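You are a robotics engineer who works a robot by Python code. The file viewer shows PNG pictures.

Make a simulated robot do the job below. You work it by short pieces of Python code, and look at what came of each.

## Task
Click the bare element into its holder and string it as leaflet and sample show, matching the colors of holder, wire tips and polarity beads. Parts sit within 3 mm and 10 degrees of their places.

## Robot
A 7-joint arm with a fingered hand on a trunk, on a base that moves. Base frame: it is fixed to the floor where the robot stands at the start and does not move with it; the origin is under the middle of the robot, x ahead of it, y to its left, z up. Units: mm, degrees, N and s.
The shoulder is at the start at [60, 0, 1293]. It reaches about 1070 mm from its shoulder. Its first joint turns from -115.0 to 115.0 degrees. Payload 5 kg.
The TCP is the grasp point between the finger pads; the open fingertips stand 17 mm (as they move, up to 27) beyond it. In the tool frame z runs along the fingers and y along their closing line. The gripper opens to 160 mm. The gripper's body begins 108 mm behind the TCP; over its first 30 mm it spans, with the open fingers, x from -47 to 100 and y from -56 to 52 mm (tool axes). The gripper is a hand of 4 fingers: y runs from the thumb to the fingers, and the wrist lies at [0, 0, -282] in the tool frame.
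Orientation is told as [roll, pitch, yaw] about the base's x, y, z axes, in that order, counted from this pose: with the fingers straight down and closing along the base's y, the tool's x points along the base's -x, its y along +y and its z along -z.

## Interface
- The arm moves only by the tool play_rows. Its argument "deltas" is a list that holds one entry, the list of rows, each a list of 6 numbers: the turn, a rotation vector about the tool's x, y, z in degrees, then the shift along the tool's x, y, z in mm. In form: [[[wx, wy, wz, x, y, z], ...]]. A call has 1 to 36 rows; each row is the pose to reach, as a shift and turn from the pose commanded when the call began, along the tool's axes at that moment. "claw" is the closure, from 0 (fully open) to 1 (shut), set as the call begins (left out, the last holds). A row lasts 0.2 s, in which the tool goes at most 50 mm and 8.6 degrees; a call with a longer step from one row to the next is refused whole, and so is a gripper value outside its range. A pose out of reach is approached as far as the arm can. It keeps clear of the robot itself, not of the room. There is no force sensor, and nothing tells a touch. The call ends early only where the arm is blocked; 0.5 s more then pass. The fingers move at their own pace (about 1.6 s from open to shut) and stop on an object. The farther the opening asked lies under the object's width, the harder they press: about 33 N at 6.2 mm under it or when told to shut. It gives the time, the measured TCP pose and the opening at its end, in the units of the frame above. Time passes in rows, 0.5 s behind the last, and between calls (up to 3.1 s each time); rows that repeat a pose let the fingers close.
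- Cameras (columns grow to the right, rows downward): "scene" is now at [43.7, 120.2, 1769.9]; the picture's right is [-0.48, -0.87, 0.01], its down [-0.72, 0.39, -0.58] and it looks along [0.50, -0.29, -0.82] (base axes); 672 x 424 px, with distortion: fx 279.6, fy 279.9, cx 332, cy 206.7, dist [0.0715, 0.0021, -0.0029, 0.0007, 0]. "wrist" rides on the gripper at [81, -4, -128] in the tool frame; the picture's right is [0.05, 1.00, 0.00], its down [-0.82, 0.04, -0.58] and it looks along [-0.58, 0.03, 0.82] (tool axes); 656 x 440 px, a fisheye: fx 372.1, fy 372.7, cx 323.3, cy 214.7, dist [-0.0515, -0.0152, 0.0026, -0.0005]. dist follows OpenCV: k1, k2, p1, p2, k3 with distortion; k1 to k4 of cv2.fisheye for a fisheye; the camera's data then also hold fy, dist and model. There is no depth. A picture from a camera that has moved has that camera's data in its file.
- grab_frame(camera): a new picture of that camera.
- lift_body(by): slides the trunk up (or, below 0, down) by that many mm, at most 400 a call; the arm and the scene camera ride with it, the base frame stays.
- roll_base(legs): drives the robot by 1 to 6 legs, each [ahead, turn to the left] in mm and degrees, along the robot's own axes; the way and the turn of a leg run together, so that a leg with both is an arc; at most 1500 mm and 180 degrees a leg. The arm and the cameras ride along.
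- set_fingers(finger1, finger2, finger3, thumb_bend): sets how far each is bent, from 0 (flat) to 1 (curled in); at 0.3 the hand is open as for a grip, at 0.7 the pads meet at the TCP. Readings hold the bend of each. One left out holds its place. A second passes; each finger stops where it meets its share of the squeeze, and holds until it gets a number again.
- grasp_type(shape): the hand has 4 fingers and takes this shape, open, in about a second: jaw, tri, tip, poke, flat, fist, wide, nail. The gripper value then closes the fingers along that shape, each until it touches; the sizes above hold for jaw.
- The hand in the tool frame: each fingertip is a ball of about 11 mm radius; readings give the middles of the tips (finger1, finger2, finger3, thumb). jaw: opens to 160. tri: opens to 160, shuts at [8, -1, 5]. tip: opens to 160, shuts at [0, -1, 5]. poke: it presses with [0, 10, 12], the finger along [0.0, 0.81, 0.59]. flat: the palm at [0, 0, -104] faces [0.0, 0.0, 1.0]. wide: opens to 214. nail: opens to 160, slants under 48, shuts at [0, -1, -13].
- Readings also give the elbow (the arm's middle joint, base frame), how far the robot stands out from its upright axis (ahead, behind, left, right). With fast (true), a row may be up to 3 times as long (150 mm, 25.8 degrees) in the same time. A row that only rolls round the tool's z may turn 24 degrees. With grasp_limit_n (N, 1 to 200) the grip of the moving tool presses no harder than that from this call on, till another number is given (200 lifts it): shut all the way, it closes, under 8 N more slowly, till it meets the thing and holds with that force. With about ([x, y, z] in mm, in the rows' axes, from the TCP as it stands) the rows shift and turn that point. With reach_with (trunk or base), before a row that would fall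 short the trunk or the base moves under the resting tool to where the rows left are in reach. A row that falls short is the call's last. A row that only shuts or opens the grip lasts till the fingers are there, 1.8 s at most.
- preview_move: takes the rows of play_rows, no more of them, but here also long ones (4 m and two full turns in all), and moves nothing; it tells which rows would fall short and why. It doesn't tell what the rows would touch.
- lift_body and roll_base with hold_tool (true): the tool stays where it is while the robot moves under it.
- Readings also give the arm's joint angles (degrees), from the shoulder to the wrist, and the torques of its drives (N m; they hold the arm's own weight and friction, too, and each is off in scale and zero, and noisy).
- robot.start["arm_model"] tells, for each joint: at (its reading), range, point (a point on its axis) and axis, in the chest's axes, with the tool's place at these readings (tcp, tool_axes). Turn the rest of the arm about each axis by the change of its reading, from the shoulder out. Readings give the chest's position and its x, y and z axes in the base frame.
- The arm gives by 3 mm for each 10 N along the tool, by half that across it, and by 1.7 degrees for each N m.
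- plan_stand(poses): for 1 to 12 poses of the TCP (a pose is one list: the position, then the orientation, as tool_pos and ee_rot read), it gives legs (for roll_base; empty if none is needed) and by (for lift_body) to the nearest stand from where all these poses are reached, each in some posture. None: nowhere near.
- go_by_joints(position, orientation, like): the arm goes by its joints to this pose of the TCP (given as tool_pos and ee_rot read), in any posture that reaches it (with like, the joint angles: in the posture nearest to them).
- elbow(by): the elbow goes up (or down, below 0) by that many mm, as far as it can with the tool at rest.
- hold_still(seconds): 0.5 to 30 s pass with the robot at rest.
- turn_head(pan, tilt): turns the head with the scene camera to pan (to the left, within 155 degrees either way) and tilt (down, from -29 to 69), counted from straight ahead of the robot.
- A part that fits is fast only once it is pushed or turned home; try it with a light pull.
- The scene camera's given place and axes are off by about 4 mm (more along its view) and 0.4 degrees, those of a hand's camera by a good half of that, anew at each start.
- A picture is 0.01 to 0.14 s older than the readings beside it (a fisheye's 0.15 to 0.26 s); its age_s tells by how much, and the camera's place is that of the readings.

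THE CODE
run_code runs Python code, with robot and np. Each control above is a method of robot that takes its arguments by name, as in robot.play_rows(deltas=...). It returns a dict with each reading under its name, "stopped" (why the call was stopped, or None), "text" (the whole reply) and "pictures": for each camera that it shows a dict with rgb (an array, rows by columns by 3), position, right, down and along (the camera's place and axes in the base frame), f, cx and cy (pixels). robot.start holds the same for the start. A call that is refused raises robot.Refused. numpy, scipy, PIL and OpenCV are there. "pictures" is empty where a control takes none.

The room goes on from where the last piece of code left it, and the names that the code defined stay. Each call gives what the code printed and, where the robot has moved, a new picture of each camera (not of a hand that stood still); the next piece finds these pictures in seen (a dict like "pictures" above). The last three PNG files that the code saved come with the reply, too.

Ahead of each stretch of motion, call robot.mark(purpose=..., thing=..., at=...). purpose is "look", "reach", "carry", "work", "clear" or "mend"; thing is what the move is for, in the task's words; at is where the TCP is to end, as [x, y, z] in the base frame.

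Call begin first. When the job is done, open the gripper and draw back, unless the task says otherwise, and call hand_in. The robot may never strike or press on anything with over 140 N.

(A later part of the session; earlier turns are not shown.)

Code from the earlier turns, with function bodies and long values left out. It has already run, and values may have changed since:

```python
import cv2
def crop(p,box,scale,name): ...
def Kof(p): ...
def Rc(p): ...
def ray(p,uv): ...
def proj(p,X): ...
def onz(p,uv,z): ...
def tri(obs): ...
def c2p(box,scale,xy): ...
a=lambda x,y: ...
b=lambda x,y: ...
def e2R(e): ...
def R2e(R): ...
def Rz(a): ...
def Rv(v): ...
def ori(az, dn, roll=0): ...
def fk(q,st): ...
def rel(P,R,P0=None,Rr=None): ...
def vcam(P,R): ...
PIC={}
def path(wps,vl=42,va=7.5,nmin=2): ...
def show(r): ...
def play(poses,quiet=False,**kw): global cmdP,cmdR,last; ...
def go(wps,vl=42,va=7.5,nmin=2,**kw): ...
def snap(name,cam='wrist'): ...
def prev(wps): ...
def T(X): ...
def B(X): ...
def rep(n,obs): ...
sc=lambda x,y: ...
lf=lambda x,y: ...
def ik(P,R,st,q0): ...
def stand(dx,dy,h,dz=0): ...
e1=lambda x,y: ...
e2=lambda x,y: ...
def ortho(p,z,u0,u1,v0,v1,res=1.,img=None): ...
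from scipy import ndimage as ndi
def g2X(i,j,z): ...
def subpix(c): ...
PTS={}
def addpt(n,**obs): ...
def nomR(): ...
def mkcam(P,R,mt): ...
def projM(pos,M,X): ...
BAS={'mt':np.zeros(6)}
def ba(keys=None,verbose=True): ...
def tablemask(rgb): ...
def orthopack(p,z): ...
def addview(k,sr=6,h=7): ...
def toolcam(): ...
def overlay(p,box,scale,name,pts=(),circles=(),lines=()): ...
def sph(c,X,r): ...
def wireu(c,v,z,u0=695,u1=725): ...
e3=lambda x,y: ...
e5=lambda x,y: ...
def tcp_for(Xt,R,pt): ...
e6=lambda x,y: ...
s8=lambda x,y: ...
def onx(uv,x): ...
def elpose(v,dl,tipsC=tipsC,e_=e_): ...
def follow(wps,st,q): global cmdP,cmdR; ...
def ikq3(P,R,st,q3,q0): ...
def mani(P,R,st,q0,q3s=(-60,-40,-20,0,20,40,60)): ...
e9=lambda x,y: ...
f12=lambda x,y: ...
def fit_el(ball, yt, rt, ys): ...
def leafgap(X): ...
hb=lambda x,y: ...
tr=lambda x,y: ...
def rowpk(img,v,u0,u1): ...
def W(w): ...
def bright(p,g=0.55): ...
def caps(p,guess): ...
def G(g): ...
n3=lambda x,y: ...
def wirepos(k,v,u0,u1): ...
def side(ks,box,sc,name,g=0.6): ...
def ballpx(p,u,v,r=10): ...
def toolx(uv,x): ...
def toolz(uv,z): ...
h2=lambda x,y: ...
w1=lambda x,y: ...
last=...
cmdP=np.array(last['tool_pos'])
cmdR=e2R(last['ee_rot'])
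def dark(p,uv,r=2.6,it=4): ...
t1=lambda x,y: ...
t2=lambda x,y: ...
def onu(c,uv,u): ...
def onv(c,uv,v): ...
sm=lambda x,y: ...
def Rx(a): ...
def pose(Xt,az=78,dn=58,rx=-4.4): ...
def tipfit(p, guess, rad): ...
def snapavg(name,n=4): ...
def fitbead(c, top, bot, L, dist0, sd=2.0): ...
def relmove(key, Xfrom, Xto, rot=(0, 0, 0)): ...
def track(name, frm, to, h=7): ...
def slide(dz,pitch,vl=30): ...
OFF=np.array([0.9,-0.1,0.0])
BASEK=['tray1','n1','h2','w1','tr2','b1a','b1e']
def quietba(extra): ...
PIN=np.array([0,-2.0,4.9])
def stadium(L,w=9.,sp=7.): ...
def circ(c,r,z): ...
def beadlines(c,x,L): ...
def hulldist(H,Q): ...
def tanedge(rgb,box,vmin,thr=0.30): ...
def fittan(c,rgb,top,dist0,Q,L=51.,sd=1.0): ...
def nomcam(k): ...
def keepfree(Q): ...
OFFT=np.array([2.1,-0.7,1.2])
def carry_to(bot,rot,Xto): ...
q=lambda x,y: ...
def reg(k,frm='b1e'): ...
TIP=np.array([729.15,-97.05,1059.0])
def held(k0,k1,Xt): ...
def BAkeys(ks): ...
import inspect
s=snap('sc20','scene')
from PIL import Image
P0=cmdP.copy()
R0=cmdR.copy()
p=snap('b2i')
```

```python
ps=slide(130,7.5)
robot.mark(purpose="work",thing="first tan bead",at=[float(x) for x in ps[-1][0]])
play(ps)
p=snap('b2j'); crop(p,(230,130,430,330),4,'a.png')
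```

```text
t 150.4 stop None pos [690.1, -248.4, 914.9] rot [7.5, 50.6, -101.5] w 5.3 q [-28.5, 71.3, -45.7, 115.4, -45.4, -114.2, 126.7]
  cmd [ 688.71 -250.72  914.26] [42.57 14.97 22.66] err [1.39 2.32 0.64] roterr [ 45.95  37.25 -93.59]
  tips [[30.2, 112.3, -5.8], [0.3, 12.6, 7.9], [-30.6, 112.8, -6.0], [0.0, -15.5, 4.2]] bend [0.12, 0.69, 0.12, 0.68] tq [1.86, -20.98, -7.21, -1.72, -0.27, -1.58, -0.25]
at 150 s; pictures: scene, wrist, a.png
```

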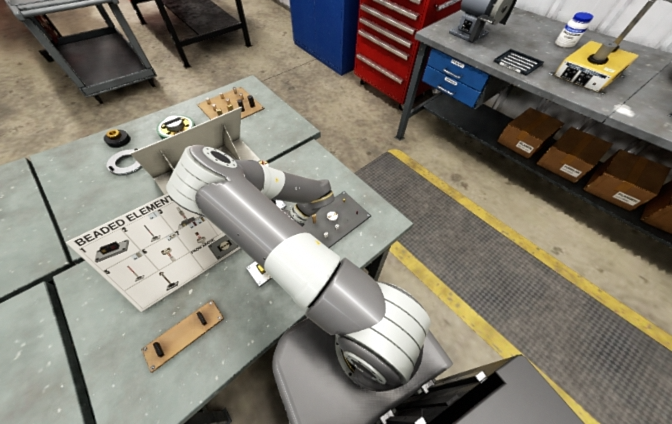

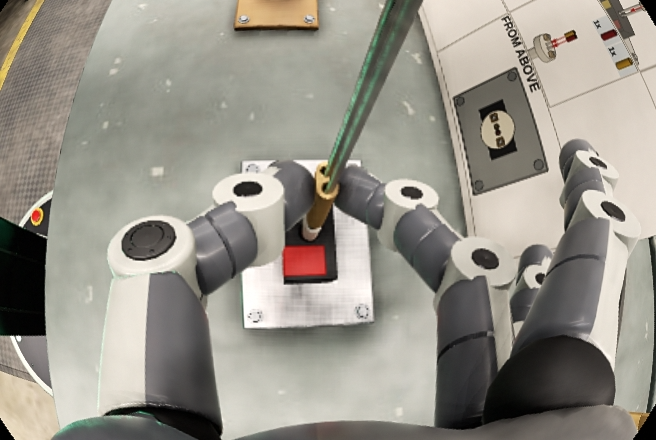

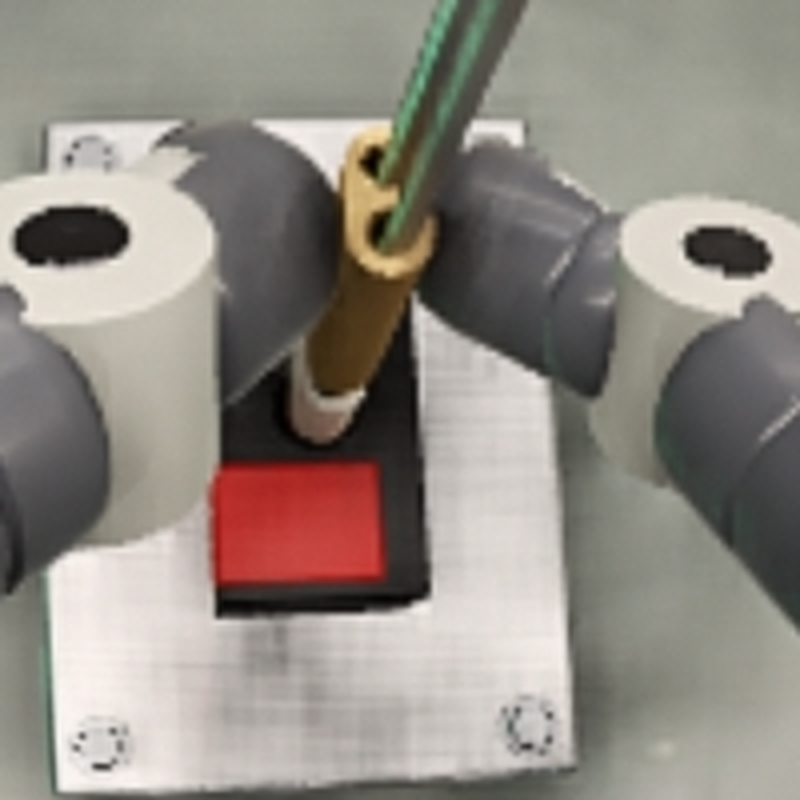

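```python
for k in ['b1a','b1b','b1c','b1d','b1e','b1f','b1g','b2a','b2b','b2c','b2d','b2e','b2f','b2g']:
    p=PIC[k]; R=p['cmdR']; z=T(R[:,2]); print(k,T(p['cmdP']+R@PIN).round(1),'dn',np.degrees(np.arcsin(-z[2])).round(1),'y',T(R[:,1]).round(3), p['rd'].get('grip_width'))
print({n:(T(X).round(2)) for n,X in BAS['X'].items() if not n.startswith('sp')} if isinstance(BAS['X'],dict) else type(BAS['X']))
print({n:list(o.keys()) for n,o in PTS.items()})
print(BASEK)
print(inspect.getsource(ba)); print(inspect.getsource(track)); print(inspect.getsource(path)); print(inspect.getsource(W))
```

```text
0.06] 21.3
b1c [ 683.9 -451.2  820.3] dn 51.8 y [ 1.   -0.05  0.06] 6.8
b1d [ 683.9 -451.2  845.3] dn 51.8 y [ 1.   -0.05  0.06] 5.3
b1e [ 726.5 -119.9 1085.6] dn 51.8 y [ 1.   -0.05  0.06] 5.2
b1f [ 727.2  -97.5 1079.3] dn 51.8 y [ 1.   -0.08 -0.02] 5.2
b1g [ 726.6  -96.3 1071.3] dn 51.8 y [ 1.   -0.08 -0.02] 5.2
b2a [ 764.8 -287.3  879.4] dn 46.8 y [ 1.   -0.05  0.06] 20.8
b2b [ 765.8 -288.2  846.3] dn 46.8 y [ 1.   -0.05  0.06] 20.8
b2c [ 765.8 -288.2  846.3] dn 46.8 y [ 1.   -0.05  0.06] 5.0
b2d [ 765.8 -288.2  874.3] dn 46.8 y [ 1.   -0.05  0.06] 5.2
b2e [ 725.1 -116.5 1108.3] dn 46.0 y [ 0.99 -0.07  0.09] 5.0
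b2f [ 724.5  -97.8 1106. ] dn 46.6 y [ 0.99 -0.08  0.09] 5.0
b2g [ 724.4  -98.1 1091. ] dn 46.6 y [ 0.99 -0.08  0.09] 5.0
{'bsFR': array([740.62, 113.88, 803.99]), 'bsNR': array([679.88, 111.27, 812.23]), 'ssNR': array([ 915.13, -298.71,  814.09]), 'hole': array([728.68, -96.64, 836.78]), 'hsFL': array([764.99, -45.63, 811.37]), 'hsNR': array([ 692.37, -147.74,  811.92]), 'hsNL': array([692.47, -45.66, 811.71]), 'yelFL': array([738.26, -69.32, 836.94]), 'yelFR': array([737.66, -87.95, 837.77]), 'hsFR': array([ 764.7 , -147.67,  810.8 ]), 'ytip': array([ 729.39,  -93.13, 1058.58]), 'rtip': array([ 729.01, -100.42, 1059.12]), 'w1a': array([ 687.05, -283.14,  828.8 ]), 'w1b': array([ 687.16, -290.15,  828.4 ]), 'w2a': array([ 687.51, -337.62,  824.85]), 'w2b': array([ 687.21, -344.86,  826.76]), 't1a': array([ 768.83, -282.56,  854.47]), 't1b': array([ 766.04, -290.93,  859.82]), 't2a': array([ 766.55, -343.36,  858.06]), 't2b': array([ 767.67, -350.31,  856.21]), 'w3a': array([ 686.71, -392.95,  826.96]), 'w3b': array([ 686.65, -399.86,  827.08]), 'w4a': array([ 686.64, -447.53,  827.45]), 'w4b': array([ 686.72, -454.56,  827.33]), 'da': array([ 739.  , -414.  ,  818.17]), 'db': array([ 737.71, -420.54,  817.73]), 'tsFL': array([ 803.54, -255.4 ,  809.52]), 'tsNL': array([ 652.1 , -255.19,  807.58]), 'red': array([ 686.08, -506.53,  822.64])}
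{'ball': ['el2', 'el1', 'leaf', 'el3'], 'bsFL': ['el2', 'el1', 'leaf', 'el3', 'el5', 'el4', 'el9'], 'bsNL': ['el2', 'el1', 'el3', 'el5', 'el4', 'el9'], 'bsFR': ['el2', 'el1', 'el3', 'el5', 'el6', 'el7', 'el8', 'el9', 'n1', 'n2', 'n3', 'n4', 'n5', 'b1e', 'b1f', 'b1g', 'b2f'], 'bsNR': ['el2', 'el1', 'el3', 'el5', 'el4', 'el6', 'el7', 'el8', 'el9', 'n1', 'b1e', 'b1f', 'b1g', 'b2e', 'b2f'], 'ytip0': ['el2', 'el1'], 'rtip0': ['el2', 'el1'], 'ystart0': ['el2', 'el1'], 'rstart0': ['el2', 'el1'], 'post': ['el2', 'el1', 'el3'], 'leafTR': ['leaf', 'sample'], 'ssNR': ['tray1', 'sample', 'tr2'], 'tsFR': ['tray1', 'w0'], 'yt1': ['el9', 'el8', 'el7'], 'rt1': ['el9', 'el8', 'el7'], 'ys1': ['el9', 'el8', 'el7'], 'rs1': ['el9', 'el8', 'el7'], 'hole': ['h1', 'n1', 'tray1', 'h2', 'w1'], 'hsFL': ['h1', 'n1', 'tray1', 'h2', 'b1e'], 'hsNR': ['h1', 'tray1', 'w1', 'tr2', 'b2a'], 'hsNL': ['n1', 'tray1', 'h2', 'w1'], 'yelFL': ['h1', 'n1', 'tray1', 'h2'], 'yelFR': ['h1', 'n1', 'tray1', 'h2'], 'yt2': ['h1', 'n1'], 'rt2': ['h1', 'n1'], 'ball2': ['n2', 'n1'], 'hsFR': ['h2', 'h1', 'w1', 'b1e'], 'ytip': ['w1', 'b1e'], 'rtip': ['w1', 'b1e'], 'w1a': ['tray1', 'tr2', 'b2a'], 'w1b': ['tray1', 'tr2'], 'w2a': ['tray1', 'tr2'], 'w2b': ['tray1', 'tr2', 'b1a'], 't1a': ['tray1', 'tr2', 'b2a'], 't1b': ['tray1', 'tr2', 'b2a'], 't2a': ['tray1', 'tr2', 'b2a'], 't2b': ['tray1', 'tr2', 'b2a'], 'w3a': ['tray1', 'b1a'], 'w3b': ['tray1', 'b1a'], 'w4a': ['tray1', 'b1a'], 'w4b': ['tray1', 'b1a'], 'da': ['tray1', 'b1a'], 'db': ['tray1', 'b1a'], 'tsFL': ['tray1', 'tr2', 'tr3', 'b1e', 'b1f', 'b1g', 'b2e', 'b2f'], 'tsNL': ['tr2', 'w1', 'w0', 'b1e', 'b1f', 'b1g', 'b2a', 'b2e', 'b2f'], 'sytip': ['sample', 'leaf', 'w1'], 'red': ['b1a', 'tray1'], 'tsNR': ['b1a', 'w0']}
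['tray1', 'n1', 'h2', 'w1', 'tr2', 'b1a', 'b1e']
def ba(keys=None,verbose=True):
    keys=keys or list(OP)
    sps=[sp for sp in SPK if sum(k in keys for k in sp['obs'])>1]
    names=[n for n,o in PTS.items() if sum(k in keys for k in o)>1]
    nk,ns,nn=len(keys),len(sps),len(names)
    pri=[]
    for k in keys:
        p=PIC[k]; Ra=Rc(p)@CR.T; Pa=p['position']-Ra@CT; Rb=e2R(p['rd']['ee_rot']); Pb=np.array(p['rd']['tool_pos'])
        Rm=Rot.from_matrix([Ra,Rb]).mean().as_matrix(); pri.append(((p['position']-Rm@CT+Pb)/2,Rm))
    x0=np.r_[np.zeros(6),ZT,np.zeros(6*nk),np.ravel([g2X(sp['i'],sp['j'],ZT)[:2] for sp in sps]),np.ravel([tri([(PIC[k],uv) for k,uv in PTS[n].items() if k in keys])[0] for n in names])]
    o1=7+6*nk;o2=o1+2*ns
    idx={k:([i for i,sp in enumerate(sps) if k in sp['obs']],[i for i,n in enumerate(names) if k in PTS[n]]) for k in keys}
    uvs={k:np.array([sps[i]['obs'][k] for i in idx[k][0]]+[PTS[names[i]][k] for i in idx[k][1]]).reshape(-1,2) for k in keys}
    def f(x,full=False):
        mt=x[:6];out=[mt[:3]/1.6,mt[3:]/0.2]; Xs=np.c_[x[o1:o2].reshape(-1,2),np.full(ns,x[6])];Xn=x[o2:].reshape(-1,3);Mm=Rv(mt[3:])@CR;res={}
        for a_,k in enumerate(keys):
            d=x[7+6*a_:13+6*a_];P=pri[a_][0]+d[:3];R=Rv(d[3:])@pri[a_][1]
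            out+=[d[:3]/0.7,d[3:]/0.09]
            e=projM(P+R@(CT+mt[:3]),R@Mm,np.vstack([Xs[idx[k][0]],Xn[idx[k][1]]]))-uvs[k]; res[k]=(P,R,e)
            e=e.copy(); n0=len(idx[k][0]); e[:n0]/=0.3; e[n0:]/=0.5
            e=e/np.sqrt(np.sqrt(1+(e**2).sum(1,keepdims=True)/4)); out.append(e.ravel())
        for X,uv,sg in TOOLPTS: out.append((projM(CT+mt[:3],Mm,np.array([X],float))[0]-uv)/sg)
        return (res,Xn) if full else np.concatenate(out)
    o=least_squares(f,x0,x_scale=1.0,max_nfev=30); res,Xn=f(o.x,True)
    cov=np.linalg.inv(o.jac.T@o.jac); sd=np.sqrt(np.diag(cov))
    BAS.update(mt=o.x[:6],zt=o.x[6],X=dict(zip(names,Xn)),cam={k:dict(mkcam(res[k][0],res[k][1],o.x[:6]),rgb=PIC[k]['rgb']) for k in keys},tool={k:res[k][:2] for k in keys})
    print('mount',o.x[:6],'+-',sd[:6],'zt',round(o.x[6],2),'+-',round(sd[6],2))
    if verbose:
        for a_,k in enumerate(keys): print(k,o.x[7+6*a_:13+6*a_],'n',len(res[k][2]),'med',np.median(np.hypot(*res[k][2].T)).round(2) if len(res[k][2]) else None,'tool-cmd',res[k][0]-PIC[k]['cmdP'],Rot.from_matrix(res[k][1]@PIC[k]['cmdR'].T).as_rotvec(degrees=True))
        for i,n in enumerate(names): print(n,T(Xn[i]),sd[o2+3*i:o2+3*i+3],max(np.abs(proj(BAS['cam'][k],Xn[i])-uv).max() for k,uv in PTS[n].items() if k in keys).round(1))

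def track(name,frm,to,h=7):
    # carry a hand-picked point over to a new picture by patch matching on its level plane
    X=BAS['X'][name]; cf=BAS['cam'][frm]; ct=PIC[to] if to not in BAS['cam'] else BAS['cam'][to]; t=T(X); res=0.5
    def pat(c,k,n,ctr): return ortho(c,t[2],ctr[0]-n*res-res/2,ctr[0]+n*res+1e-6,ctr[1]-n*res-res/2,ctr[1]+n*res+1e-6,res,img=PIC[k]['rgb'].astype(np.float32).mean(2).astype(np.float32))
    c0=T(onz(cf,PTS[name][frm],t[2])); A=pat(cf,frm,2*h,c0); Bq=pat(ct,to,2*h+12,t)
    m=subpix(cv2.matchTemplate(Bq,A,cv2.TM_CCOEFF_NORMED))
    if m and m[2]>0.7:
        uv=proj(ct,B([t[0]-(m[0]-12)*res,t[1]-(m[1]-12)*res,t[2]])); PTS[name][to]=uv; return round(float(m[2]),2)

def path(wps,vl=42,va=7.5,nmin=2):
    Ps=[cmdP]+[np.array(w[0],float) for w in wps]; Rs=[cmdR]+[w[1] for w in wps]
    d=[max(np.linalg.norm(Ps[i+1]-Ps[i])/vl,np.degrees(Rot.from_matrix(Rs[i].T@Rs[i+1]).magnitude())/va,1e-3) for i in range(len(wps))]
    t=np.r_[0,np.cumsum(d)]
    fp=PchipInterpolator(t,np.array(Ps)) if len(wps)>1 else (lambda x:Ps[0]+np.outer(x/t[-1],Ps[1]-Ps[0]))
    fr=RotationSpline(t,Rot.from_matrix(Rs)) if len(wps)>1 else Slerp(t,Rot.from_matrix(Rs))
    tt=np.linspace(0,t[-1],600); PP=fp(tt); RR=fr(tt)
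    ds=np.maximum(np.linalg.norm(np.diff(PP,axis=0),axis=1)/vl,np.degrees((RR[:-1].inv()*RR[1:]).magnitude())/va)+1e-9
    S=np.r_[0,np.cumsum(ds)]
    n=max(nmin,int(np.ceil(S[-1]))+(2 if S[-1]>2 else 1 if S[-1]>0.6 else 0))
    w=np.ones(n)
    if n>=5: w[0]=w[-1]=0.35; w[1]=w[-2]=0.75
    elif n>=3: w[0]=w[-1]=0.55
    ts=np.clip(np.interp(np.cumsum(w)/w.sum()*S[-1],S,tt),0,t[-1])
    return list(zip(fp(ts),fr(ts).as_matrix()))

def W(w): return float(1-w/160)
at 150 s; pictures: none, as the robot has not moved
```

```python
Pw=cmdP+B([3,-55,12])
robot.mark(purpose="clear",thing="first tan bead",at=[float(x) for x in Pw])
P0,R0=cmdP.copy(),cmdR.copy()
play([(P0,R0),(P0+B([0,-1,0]),R0),(P0+B([0,-9,2]),R0),(P0+B([1,-27,6]),R0),(Pw,R0)],claw=W(22),quiet=True)
p=snap('b2k')
PIN=np.array([0,-1.0,4.9])
Pp,Rp=pose([767.1,-346.8,879],78,47)
robot.mark(purpose="reach",thing="second tan bead",at=[float(x) for x in Pp])
go([(Pp+B([-6,45,12]),Rp),(Pp,Rp)])
p=snapavg('b3a'); crop(p,(230,130,430,330),4,'a.png'); crop(PIC['b2k'],(230,30,430,230),4,'b.png')
```

```text
t 154.5 stop None pos [678.3, -503.3, 884.4] rot [4.3, 43.0, -102.2] w 23.1 q [-2.6, 83.2, -52.5, 80.5, -54.3, -119.4, 137.0]
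  cmd [ 677.24 -502.05  882.63] [39.67 26.04 28.61] err [ 1.06 -1.25  1.77] roterr [  42.76   19.85 -103.17]
  tips [[29.8, 123.7, -15.3], [-0.2, 21.7, 6.2], [-30.2, 125.1, -14.3], [0.2, -23.2, 4.1]] bend [0.02, 0.65, 0.02, 0.64] tq [2.58, -26.77, -8.21, -3.98, 0.18, -1.2, -0.26]
at 155 s; pictures: scene, wrist, a.png, b.png
```

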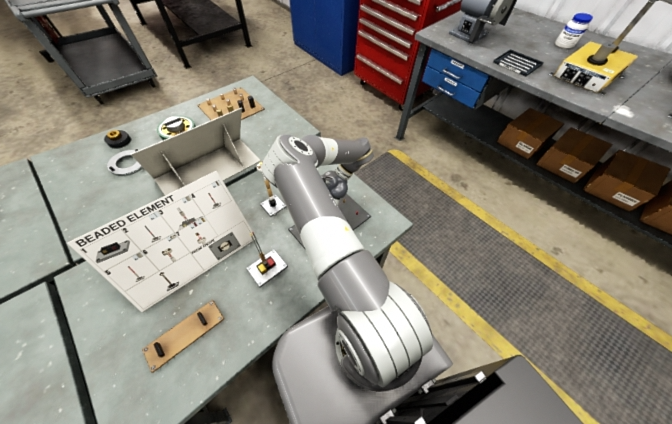

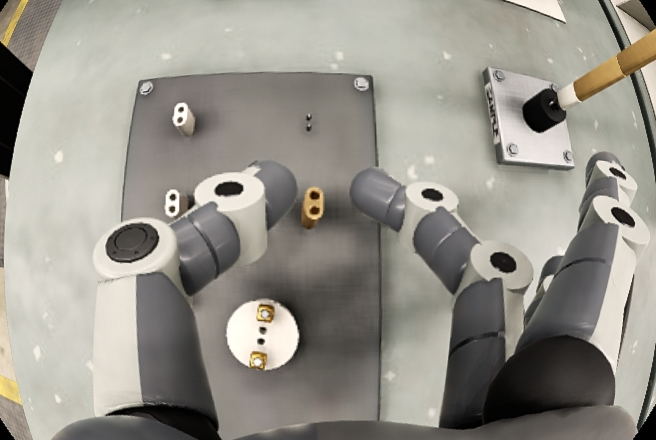

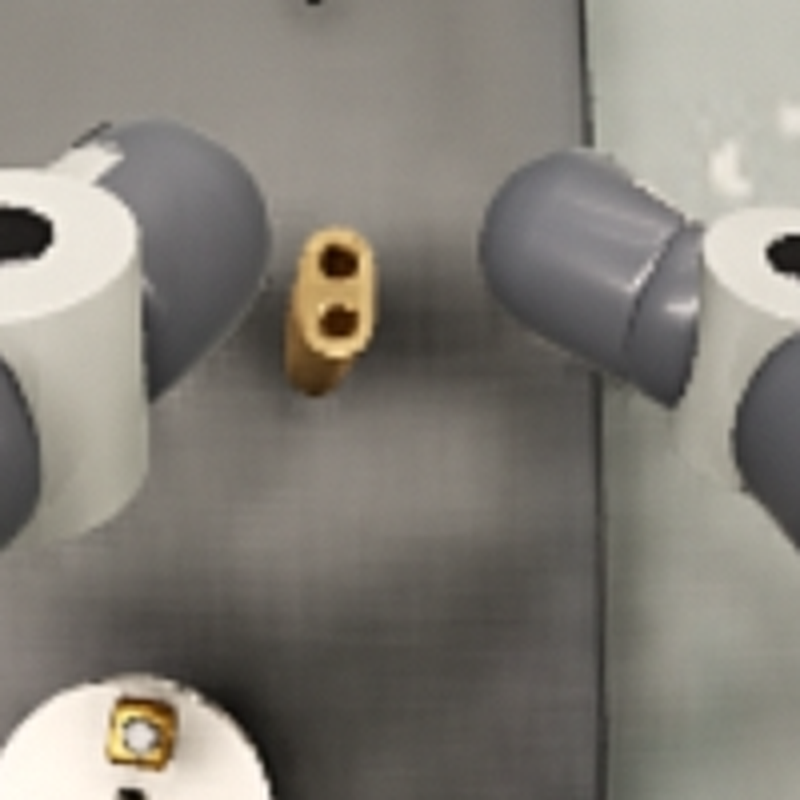

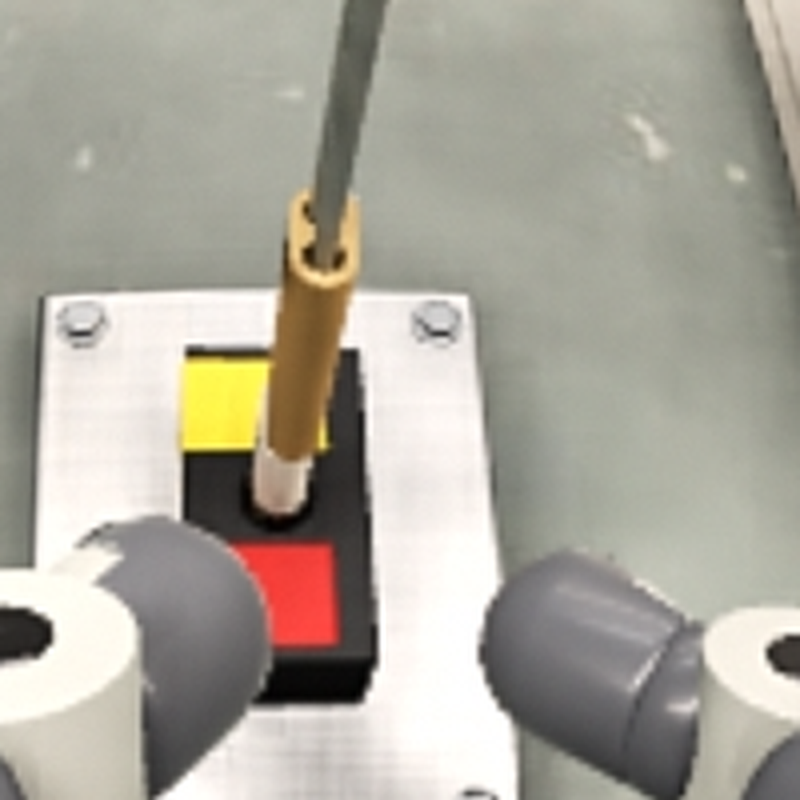

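```python
k='b3a';p=PIC[k]; print(addview(k))
box=(230,130,430,330)
addpt('t2a',b3a=dark(p,c2p(box,4,(339,260)),r=4.5)); addpt('t2b',b3a=dark(p,c2p(box,4,(338,320)),r=4.5))
c=nomcam(k) 
for n in ['w1a','w1b','w2a','w2b','da','db']:
    uv=proj(c,BAS['X'][n]); d=dark(p,uv,r=3.6); print(n,uv,d); addpt(n,b3a=d)
print([track(n,'b1e',k) for n in ['tsFL','tsNL']])
quietba([k])
for n in ['t2a','t2b','w1a','w1b','w2a','w2b','da','db']: print(n,T(BAS['X'][n]),T(onz(BAS['cam'][k],PTS[n][k],857 if n[0]=='t' else 826.8 if n[0]=='w' else 817.5)))
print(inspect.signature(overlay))
crop(p,(150,90,330,380),4,'a.png')
```

```text
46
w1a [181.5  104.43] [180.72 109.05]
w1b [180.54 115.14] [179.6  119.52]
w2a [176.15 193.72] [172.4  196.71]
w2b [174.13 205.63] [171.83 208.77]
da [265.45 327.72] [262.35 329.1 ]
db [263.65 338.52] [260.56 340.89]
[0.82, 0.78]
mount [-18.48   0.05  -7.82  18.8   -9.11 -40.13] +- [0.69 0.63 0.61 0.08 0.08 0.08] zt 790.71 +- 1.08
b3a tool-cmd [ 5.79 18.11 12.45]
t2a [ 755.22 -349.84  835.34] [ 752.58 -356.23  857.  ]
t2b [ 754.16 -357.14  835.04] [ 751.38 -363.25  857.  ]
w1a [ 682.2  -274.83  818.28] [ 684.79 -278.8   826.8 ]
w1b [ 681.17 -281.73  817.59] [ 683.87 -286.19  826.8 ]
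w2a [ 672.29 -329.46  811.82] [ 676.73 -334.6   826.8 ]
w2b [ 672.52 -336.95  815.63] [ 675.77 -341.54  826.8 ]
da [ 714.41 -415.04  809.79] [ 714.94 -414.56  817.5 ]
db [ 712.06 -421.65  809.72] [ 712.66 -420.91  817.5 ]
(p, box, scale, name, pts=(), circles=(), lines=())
at 155 s; pictures: a.png
```

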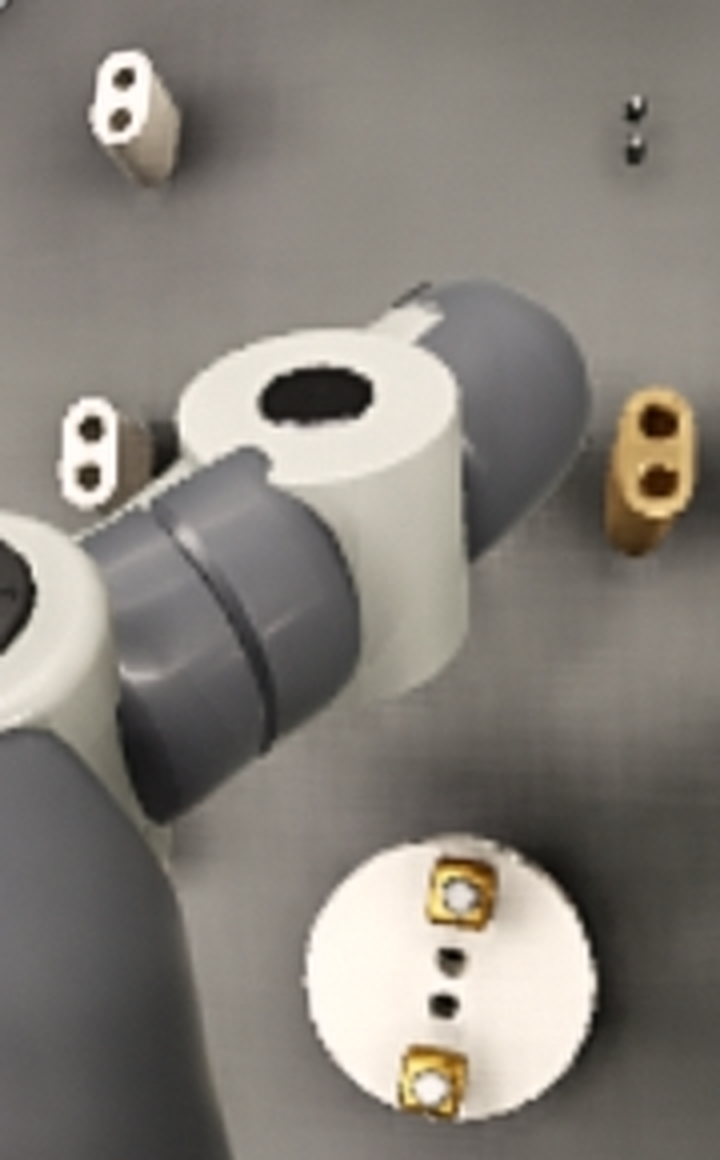

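```python
import types
used=set()
def names(co):
    s=set(co.co_names)
    for c_ in co.co_consts:
        if isinstance(c_,types.CodeType): s|=names(c_)
    return s
for n_,v_ in list(globals().items()):
    if isinstance(v_,types.FunctionType) and v_.__globals__ is globals():
        used|={x for x in names(v_.__code__) if x in globals() and not isinstance(globals()[x],(types.ModuleType,))}
print(sorted(used))
```

```text
['AM', 'B', 'BAS', 'BASEK', 'CR', 'CT', 'ConvexHull', 'GR', 'Kof', 'LOG', 'OFF', 'OFFT', 'OP', 'PIC', 'PIN', 'PTS', 'PchipInterpolator', 'R0', 'R2e', 'Rc', 'Rot', 'RotationSpline', 'Rv', 'Rx', 'Rz', 'SPK', 'Slerp', 'T', 'TA', 'TOOLPTS', 'W', 'W0', 'ZT', 'ba', 'beadlines', 'bright', 'c2p', 'camR', 'camT', 'circ', 'cmdP', 'cmdR', 'crop', 'e2R', 'fk', 'g2X', 'hi', 'hulldist', 'ik', 'ikq3', 'last', 'least_squares', 'lo', 'mkcam', 'names', 'onz', 'ori', 'ortho', 'orthopack', 'path', 'play', 'proj', 'projM', 'quietba', 'r_', 'ray', 'rel', 'robot', 'show', 'snap', 'stadium', 'subpix', 'tablemask', 'tc', 'track', 'tri', 'x']
at 155 s; pictures: none, as the robot has not moved
```

```python
R0=np.diag([-1.,1,-1]); show(last)
k='b3a';p=PIC[k]
for n in ['tsFL','tsNL']: PTS[n].pop(k,None)
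box=(150,90,330,380)
addpt('w1a',b3a=dark(p,c2p(box,4,(124,79)),r=3.6)); addpt('w1b',b3a=dark(p,c2p(box,4,(121,120)),r=3.6))
ba(BASEK,verbose=False)
print([track(n,'b1e',k) for n in ['tsFL','tsNL']])
quietba([k])
for n in ['t2a','t2b','w1a','w1b','w2a','w2b','da','db']: print(n,T(BAS['X'][n]),T(onz(BAS['cam'][k],PTS[n][k],857 if n[0]=='t' else 826.8 if n[0]=='w' else 817.5)))
```

```text
t 154.5 stop None pos [678.3, -503.3, 884.4] rot [4.3, 43.0, -102.2] w 23.1 q [-2.6, 83.2, -52.5, 80.5, -54.3, -119.4, 137.0]
  cmd [ 677.24 -502.05  882.63] [   4.4   43.  -102. ] err [ 1.06 -1.25  1.77] roterr [ 0.02  0.07 -0.13]
  tips [[29.8, 123.7, -15.3], [-0.2, 21.7, 6.2], [-30.2, 125.1, -14.3], [0.2, -23.2, 4.1]] bend [0.02, 0.65, 0.02, 0.64] tq [2.58, -26.77, -8.21, -3.98, 0.18, -1.2, -0.26]
mount [-0.19 -0.07  0.68 -0.16 -0.04  0.03] +- [0.68 0.45 0.59 0.07 0.05 0.06] zt 799.38 +- 1.03
[0.82, 0.77]
mount [ 0.08 -0.04  0.68 -0.18 -0.07  0.  ] +- [0.66 0.41 0.58 0.07 0.05 0.05] zt 799.17 +- 0.99
b3a tool-cmd [2.35 0.33 2.04]
t2a [ 767.66 -343.55  856.28] [ 767.64 -343.6   857.  ]
t2b [ 767.74 -350.74  856.29] [ 767.68 -350.85  857.  ]
w1a [ 687.59 -282.9   826.29] [ 687.76 -283.19  826.8 ]
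w1b [ 687.66 -290.    826.2 ] [ 687.87 -290.27  826.8 ]
w2a [ 687.25 -338.13  826.42] [ 687.37 -338.19  826.8 ]
w2b [ 687.29 -345.23  826.6 ] [ 687.37 -345.23  826.8 ]
da [ 739.25 -414.35  817.62] [ 739.22 -414.26  817.5 ]
db [ 737.84 -421.18  817.82] [ 737.91 -421.42  817.5 ]
at 155 s; pictures: none, as the robot has not moved
```

```python
def pinT(k): 
    P,R=BAS['tool'][k]; return T(P+R@PIN)
PIN=np.array([0,-0.6,4.9])
Pg,Rg=relmove('b3a',pinT('b3a'),[767.7,-347.2,847.6])
print(T(Pg+Rg@PIN))
robot.mark(purpose="reach",thing="second tan bead",at=[float(x) for x in Pg])
Pa=cmdP.copy()
play([(Pa+(Pg-Pa)*s_,Rg) for s_ in (0.25,0.65,0.92,1.0)],quiet=True)
p=snap('b3b'); crop(p,(260,130,400,270),6,'a.png')
play([(Pg,Rg)],claw=1.0,grasp_limit_n=2.5)
p=snap('b3c'); crop(p,(260,130,400,270),6,'b.png')
```

```text
[ 765.48 -348.01  845.56]
t 157.2 stop None pos [679.3, -503.2, 849.2] rot [4.6, 42.8, -102.0] w 6.0 q [-1.6, 86.7, -51.3, 77.7, -53.8, -116.8, 135.4]
  cmd [ 675.91 -502.89  849.16] [   4.4   43.  -102. ] err [ 3.39 -0.31  0.04] roterr [-0.23 -0.1  -0.14]
  tips [[30.1, 118.0, -8.4], [0.2, 12.7, 6.4], [-30.4, 117.6, -8.3], [0.1, -15.0, 3.7]] bend [0.08, 0.69, 0.08, 0.68] tq [2.48, -26.07, -8.03, -3.59, 0.24, -1.38, -0.16]
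at 157 s; pictures: scene, wrist, a.png, b.png
```

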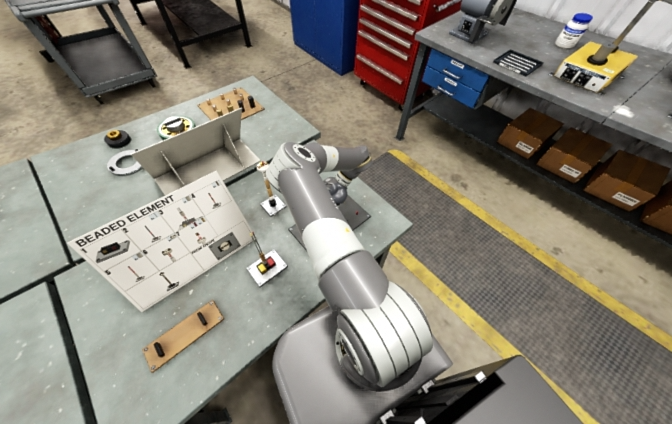

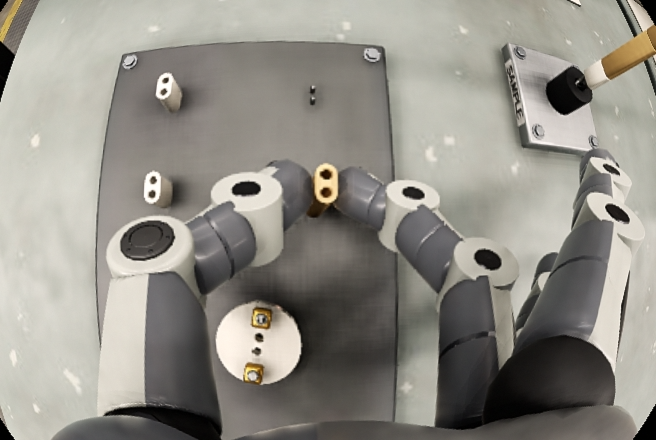

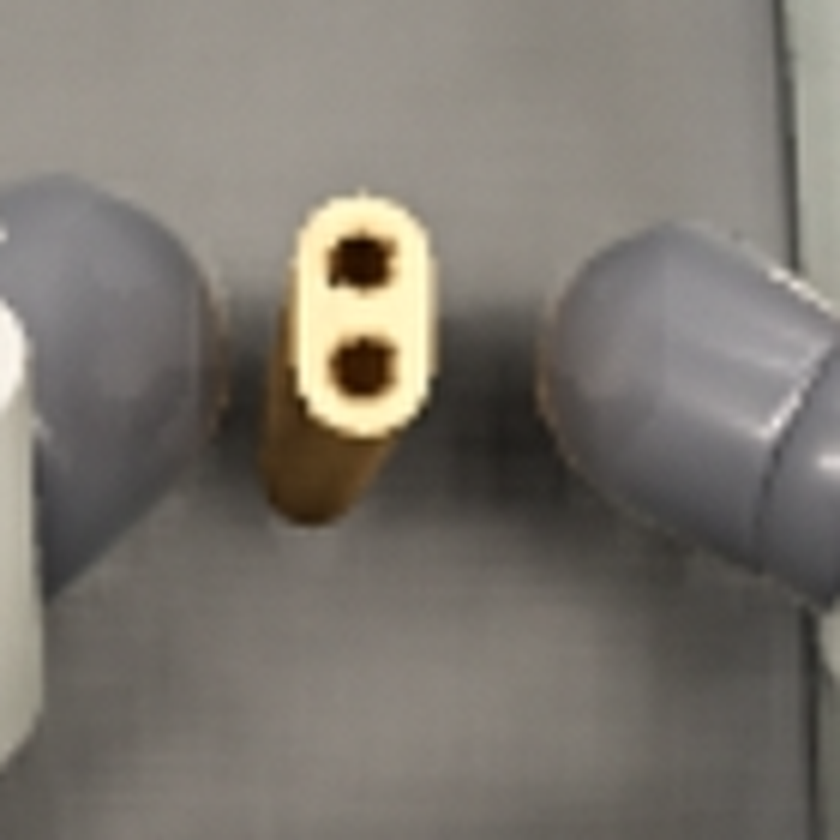

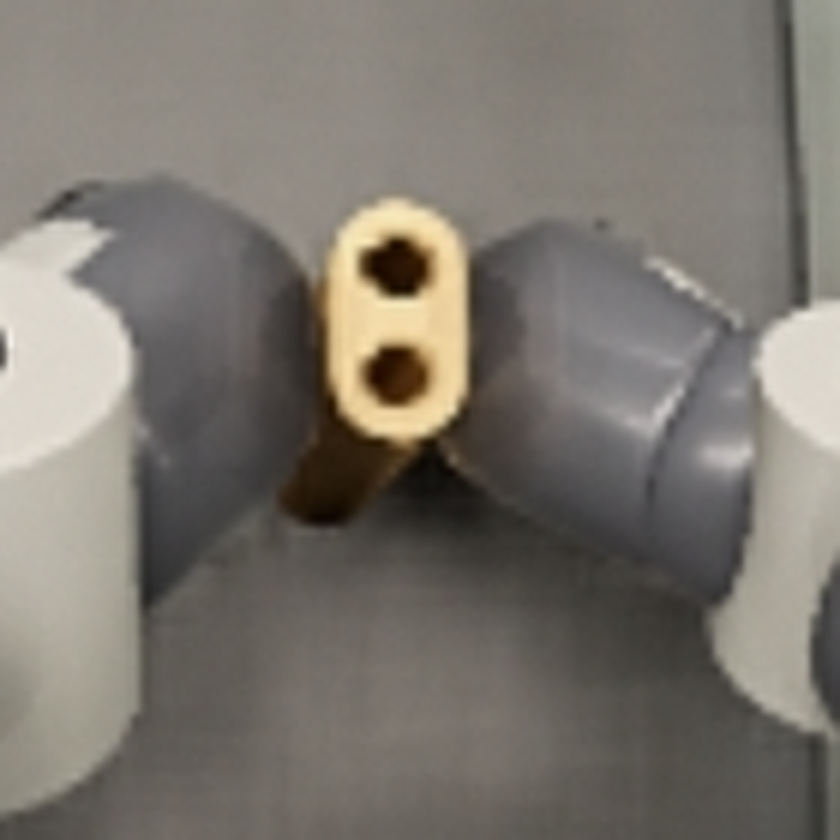

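```python
Pa,Ra_=cmdP.copy(),cmdR.copy()
robot.mark(purpose="carry",thing="second tan bead",at=[float(x) for x in B([729,-97,1110])])
play([(Pa+[0,0,d],Ra_) for d in (4,13,28)])
p=snap('b3d'); box=(280,150,370,240); crop(p,box,9,'a.png')
crop(PIC['b2d'],box,9,'b.png')
```

```text
t 158.3 stop None pos [678.7, -503.8, 877.7] rot [4.6, 42.7, -102.0] w 5.3 q [-2.6, 83.0, -52.2, 80.8, -54.9, -118.5, 136.3]
  cmd [ 675.91 -502.89  877.16] [   4.4   43.  -102. ] err [ 2.79 -0.91  0.54] roterr [-0.32 -0.08 -0.14]
  tips [[30.0, 113.8, -6.7], [-0.1, 12.8, 7.0], [-30.6, 114.0, -6.8], [0.1, -15.0, 3.7]] bend [0.11, 0.69, 0.11, 0.68] tq [3.07, -26.37, -7.46, -4.38, 0.04, -1.46, -0.16]
at 158 s; pictures: scene, wrist, a.png, b.png
```

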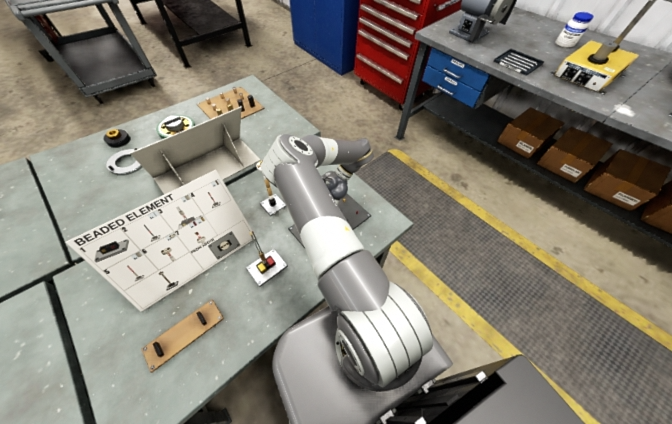

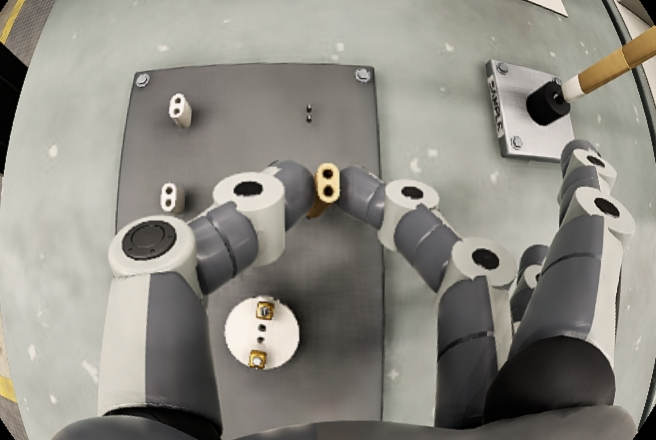

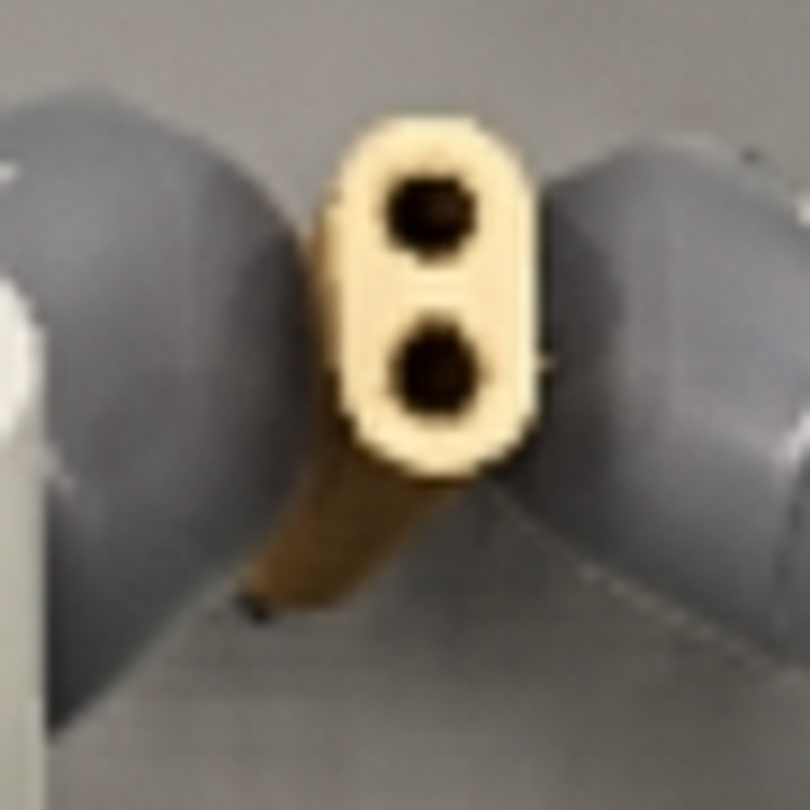

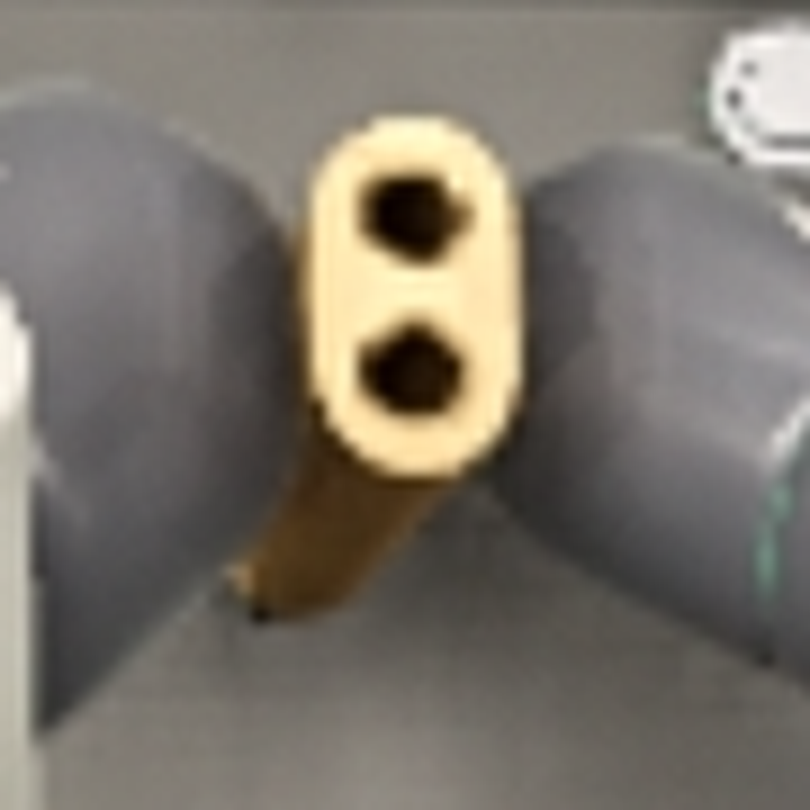

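```python
def tanfit(k,c,seedk=None,thr=0.30,a=(327.6,173.3),b=(328,190.5)):
    p=PIC[k]; top=[dark(p,a,r=6),dark(p,b,r=6)]
    Q=keepfree(tanedge(p['rgb'],(295,155,350,230),204,thr))
    x,bot=fittan(c,p['rgb'],top,146.5,Q); return x,bot,top,Q
for k,a,b in (('b2d',(325.5,173.5),(325.3,190.7)),('b2f',(325.5,173.5),(325.3,190.7)),('b3d',(327.6,173.3),(328,190.5))):
    print(k); x,bot,top,Q=tanfit(k,nomcam(k),a=a,b=b); print(top)
c=nomcam('b3d'); 
overlay(c,box,9,'a.png',lines=[]) 
im=np.array(Image.open('a.png').convert('RGB')).copy()
for q in Q: cv2.circle(im,tuple(int(v) for v in (q+.5-np.array(box[:2]))*9),1,(0,255,0),-1)
for L_ in beadlines(c,x,51.)[:2]:
    for q in L_: cv2.circle(im,tuple(int(v) for v in (q+.5-np.array(box[:2]))*9),2,(255,0,0),-1)
Image.fromarray(im).save('a.png')
```

```text
b2d
top [ 768.15 -286.71  883.07] rot [-0.11  1.76 -0.3 ] bottom [ 766.58 -286.8   832.1 ]
[array([325.09, 173.57]), array([325.24, 190.93])]
b2f
top [ 726.65  -96.59 1115.14] rot [ 0.26  0.39 -1.35] bottom [ 726.3   -96.35 1064.15]
[array([325.29, 173.61]), array([325.63, 191.54])]
b3d
top [ 767.39 -346.43  882.31] rot [0.27 2.88 1.33] bottom [ 764.82 -346.22  831.37]
[array([327.22, 173.45]), array([327.88, 190.84])]
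at 158 s; pictures: a.png
```

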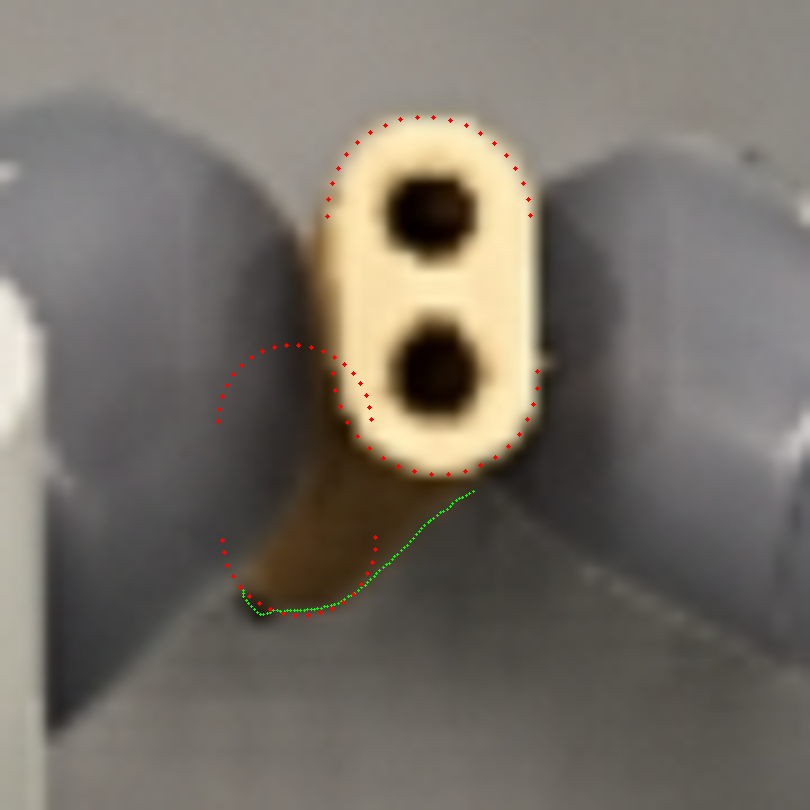

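```python
bot2=bot+[0.15,-0.45,0]
Pc,Rc_=carry_to(bot2,(0.1,-2.6,-2.8),TIP+np.array([0,-18,8]))
robot.mark(purpose="carry",thing="second tan bead",at=[float(x) for x in Pc])
Pm=B([745,-215,1075])
go([(Pm,Rc_),(Pc,Rc_)],vl=40)
p=snap('b3e'); crop(p,box,9,'a.png'); crop(PIC['b2e'],box,9,'b.png')
```

```text
t 161.1 stop None pos [686.3, -268.8, 1111.7] rot [8.4, 43.2, -102.1] w 5.3 q [-44.4, 49.1, -70.2, 124.4, -61.0, -115.8, 141.4]
  cmd [ 684.66 -267.76 1111.56] [   7.96   43.11 -102.37] err [ 1.64 -1.04  0.14] roterr [ 0.02 -0.33 -0.03]
  tips [[30.0, 113.8, -6.7], [-0.1, 12.8, 7.0], [-30.6, 114.0, -6.8], [0.1, -15.0, 3.7]] bend [0.11, 0.69, 0.11, 0.68] tq [3.28, -16.39, -5.83, -5.85, 0.44, -1.21, -0.05]
at 161 s; pictures: scene, wrist, a.png, b.png
```

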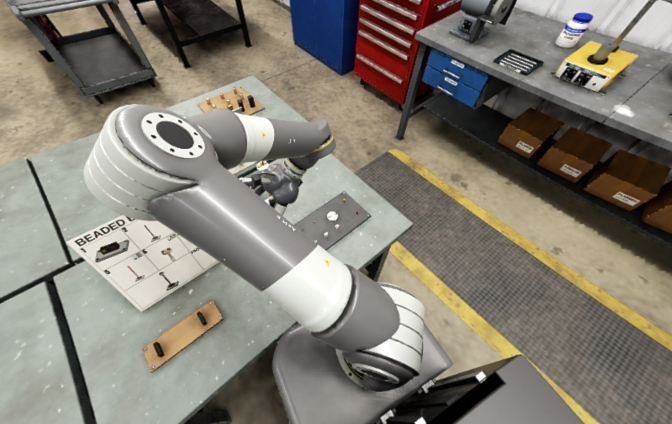

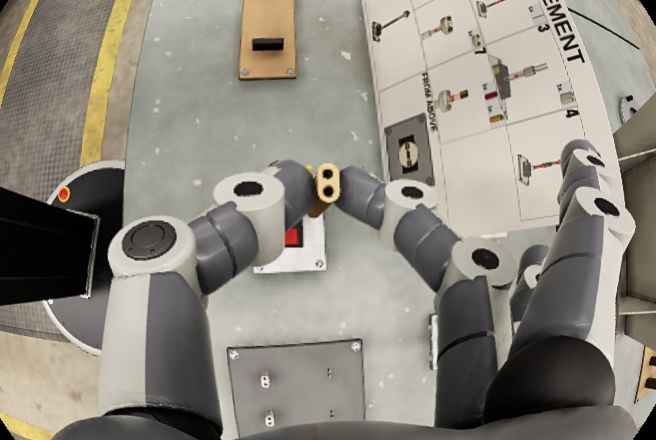

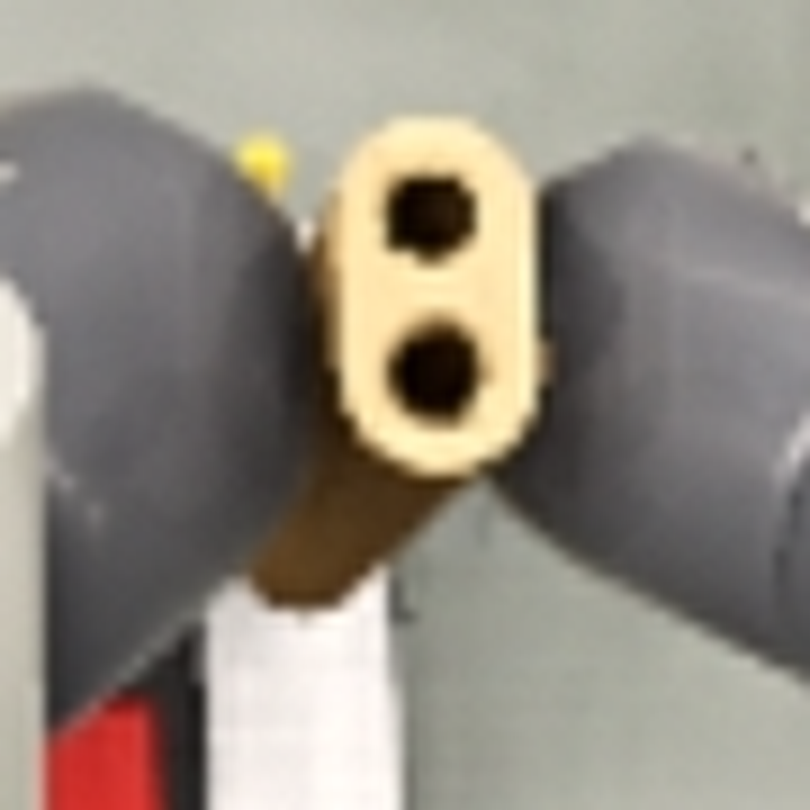

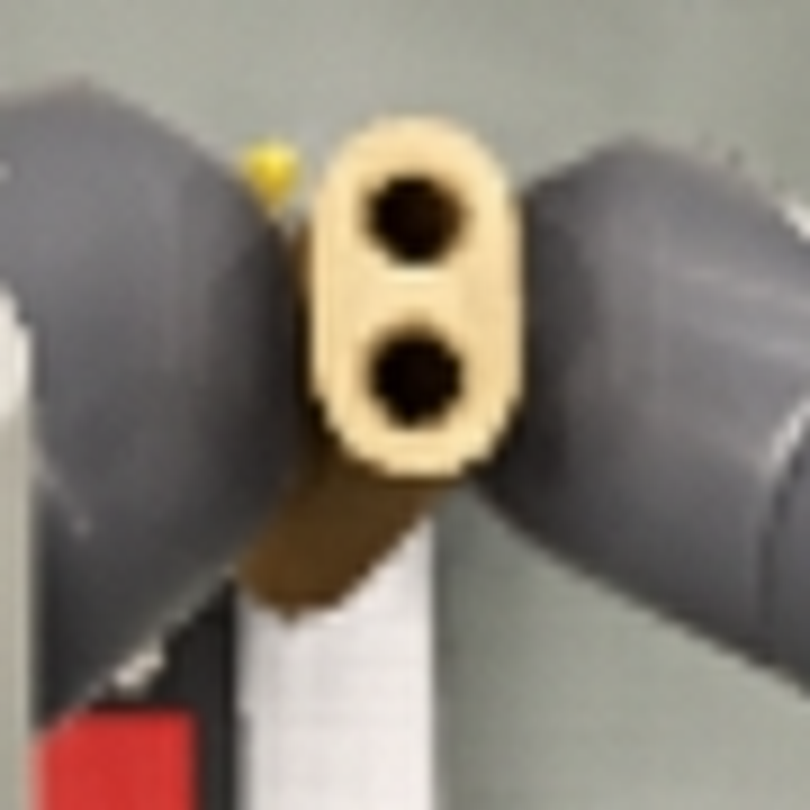

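```python
def colcen(p,uv,r,kind):
    im=p['rgb'].astype(float); uv=np.array(uv,float); d=np.arange(-r,r+.01,0.25); U,V=np.meshgrid(d,d)
    for i in range(3):
        ch=[ndi.map_coordinates(im[...,j],[V+uv[1],U+uv[0]],order=1) for j in range(3)]
        w=(ch[0]+ch[1])/2-ch[2] if kind=='y' else ch[0]-(ch[1]+ch[2])/2
        w=np.clip(w-0.4*w.max(),0,None)*(np.hypot(U,V)<r); uv=uv+np.array([(w*U).sum(),(w*V).sum()])/w.sum()
    return uv
for k,a,b,yt in (('b2e',(325.5,173.5),(325.3,190.7),(270,170)),('b3e',(327.6,173.3),(328,190.5),(264,162))):
    print(k,reg(k)); c=BAS['cam'][k]; x,bot,top,Q=tanfit(k,c,a=a,b=b)
    uv=colcen(PIC[k],c2p(box,9,yt),4.5,'y'); print('ytip',uv,T(onz(c,uv,1057.5)))
```

```text
mount [-0.21  0.    0.64 -0.16 -0.06  0.02] +- [0.66 0.42 0.58 0.07 0.05 0.05] zt 799.27 +- 0.99
b2e tool-cmd [ 2.27 -0.8  -0.5 ]
b2e [0.9, 0.95, None, 0.83]
top [ 729.79 -115.82 1116.32] rot [ 1.2   0.46 -0.7 ] bottom [ 729.39 -114.75 1065.33]
ytip [309.79 168.63] [ 729.16  -94.27 1057.5 ]
mount [-0.21 -0.08  0.65 -0.16 -0.05  0.02] +- [0.67 0.44 0.59 0.07 0.05 0.05] zt 799.3 +- 1.01
b3e tool-cmd [ 1.32 -1.11  0.06]
b3e [0.92, 0.77, None, None]
top [ 728.47 -115.69 1116.49] rot [ 1.   -0.21 -1.51] bottom [ 728.67 -114.81 1065.5 ]
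ytip [308.96 167.62] [ 728.73  -94.   1057.5 ]
at 161 s; pictures: none, as the robot has not moved
```

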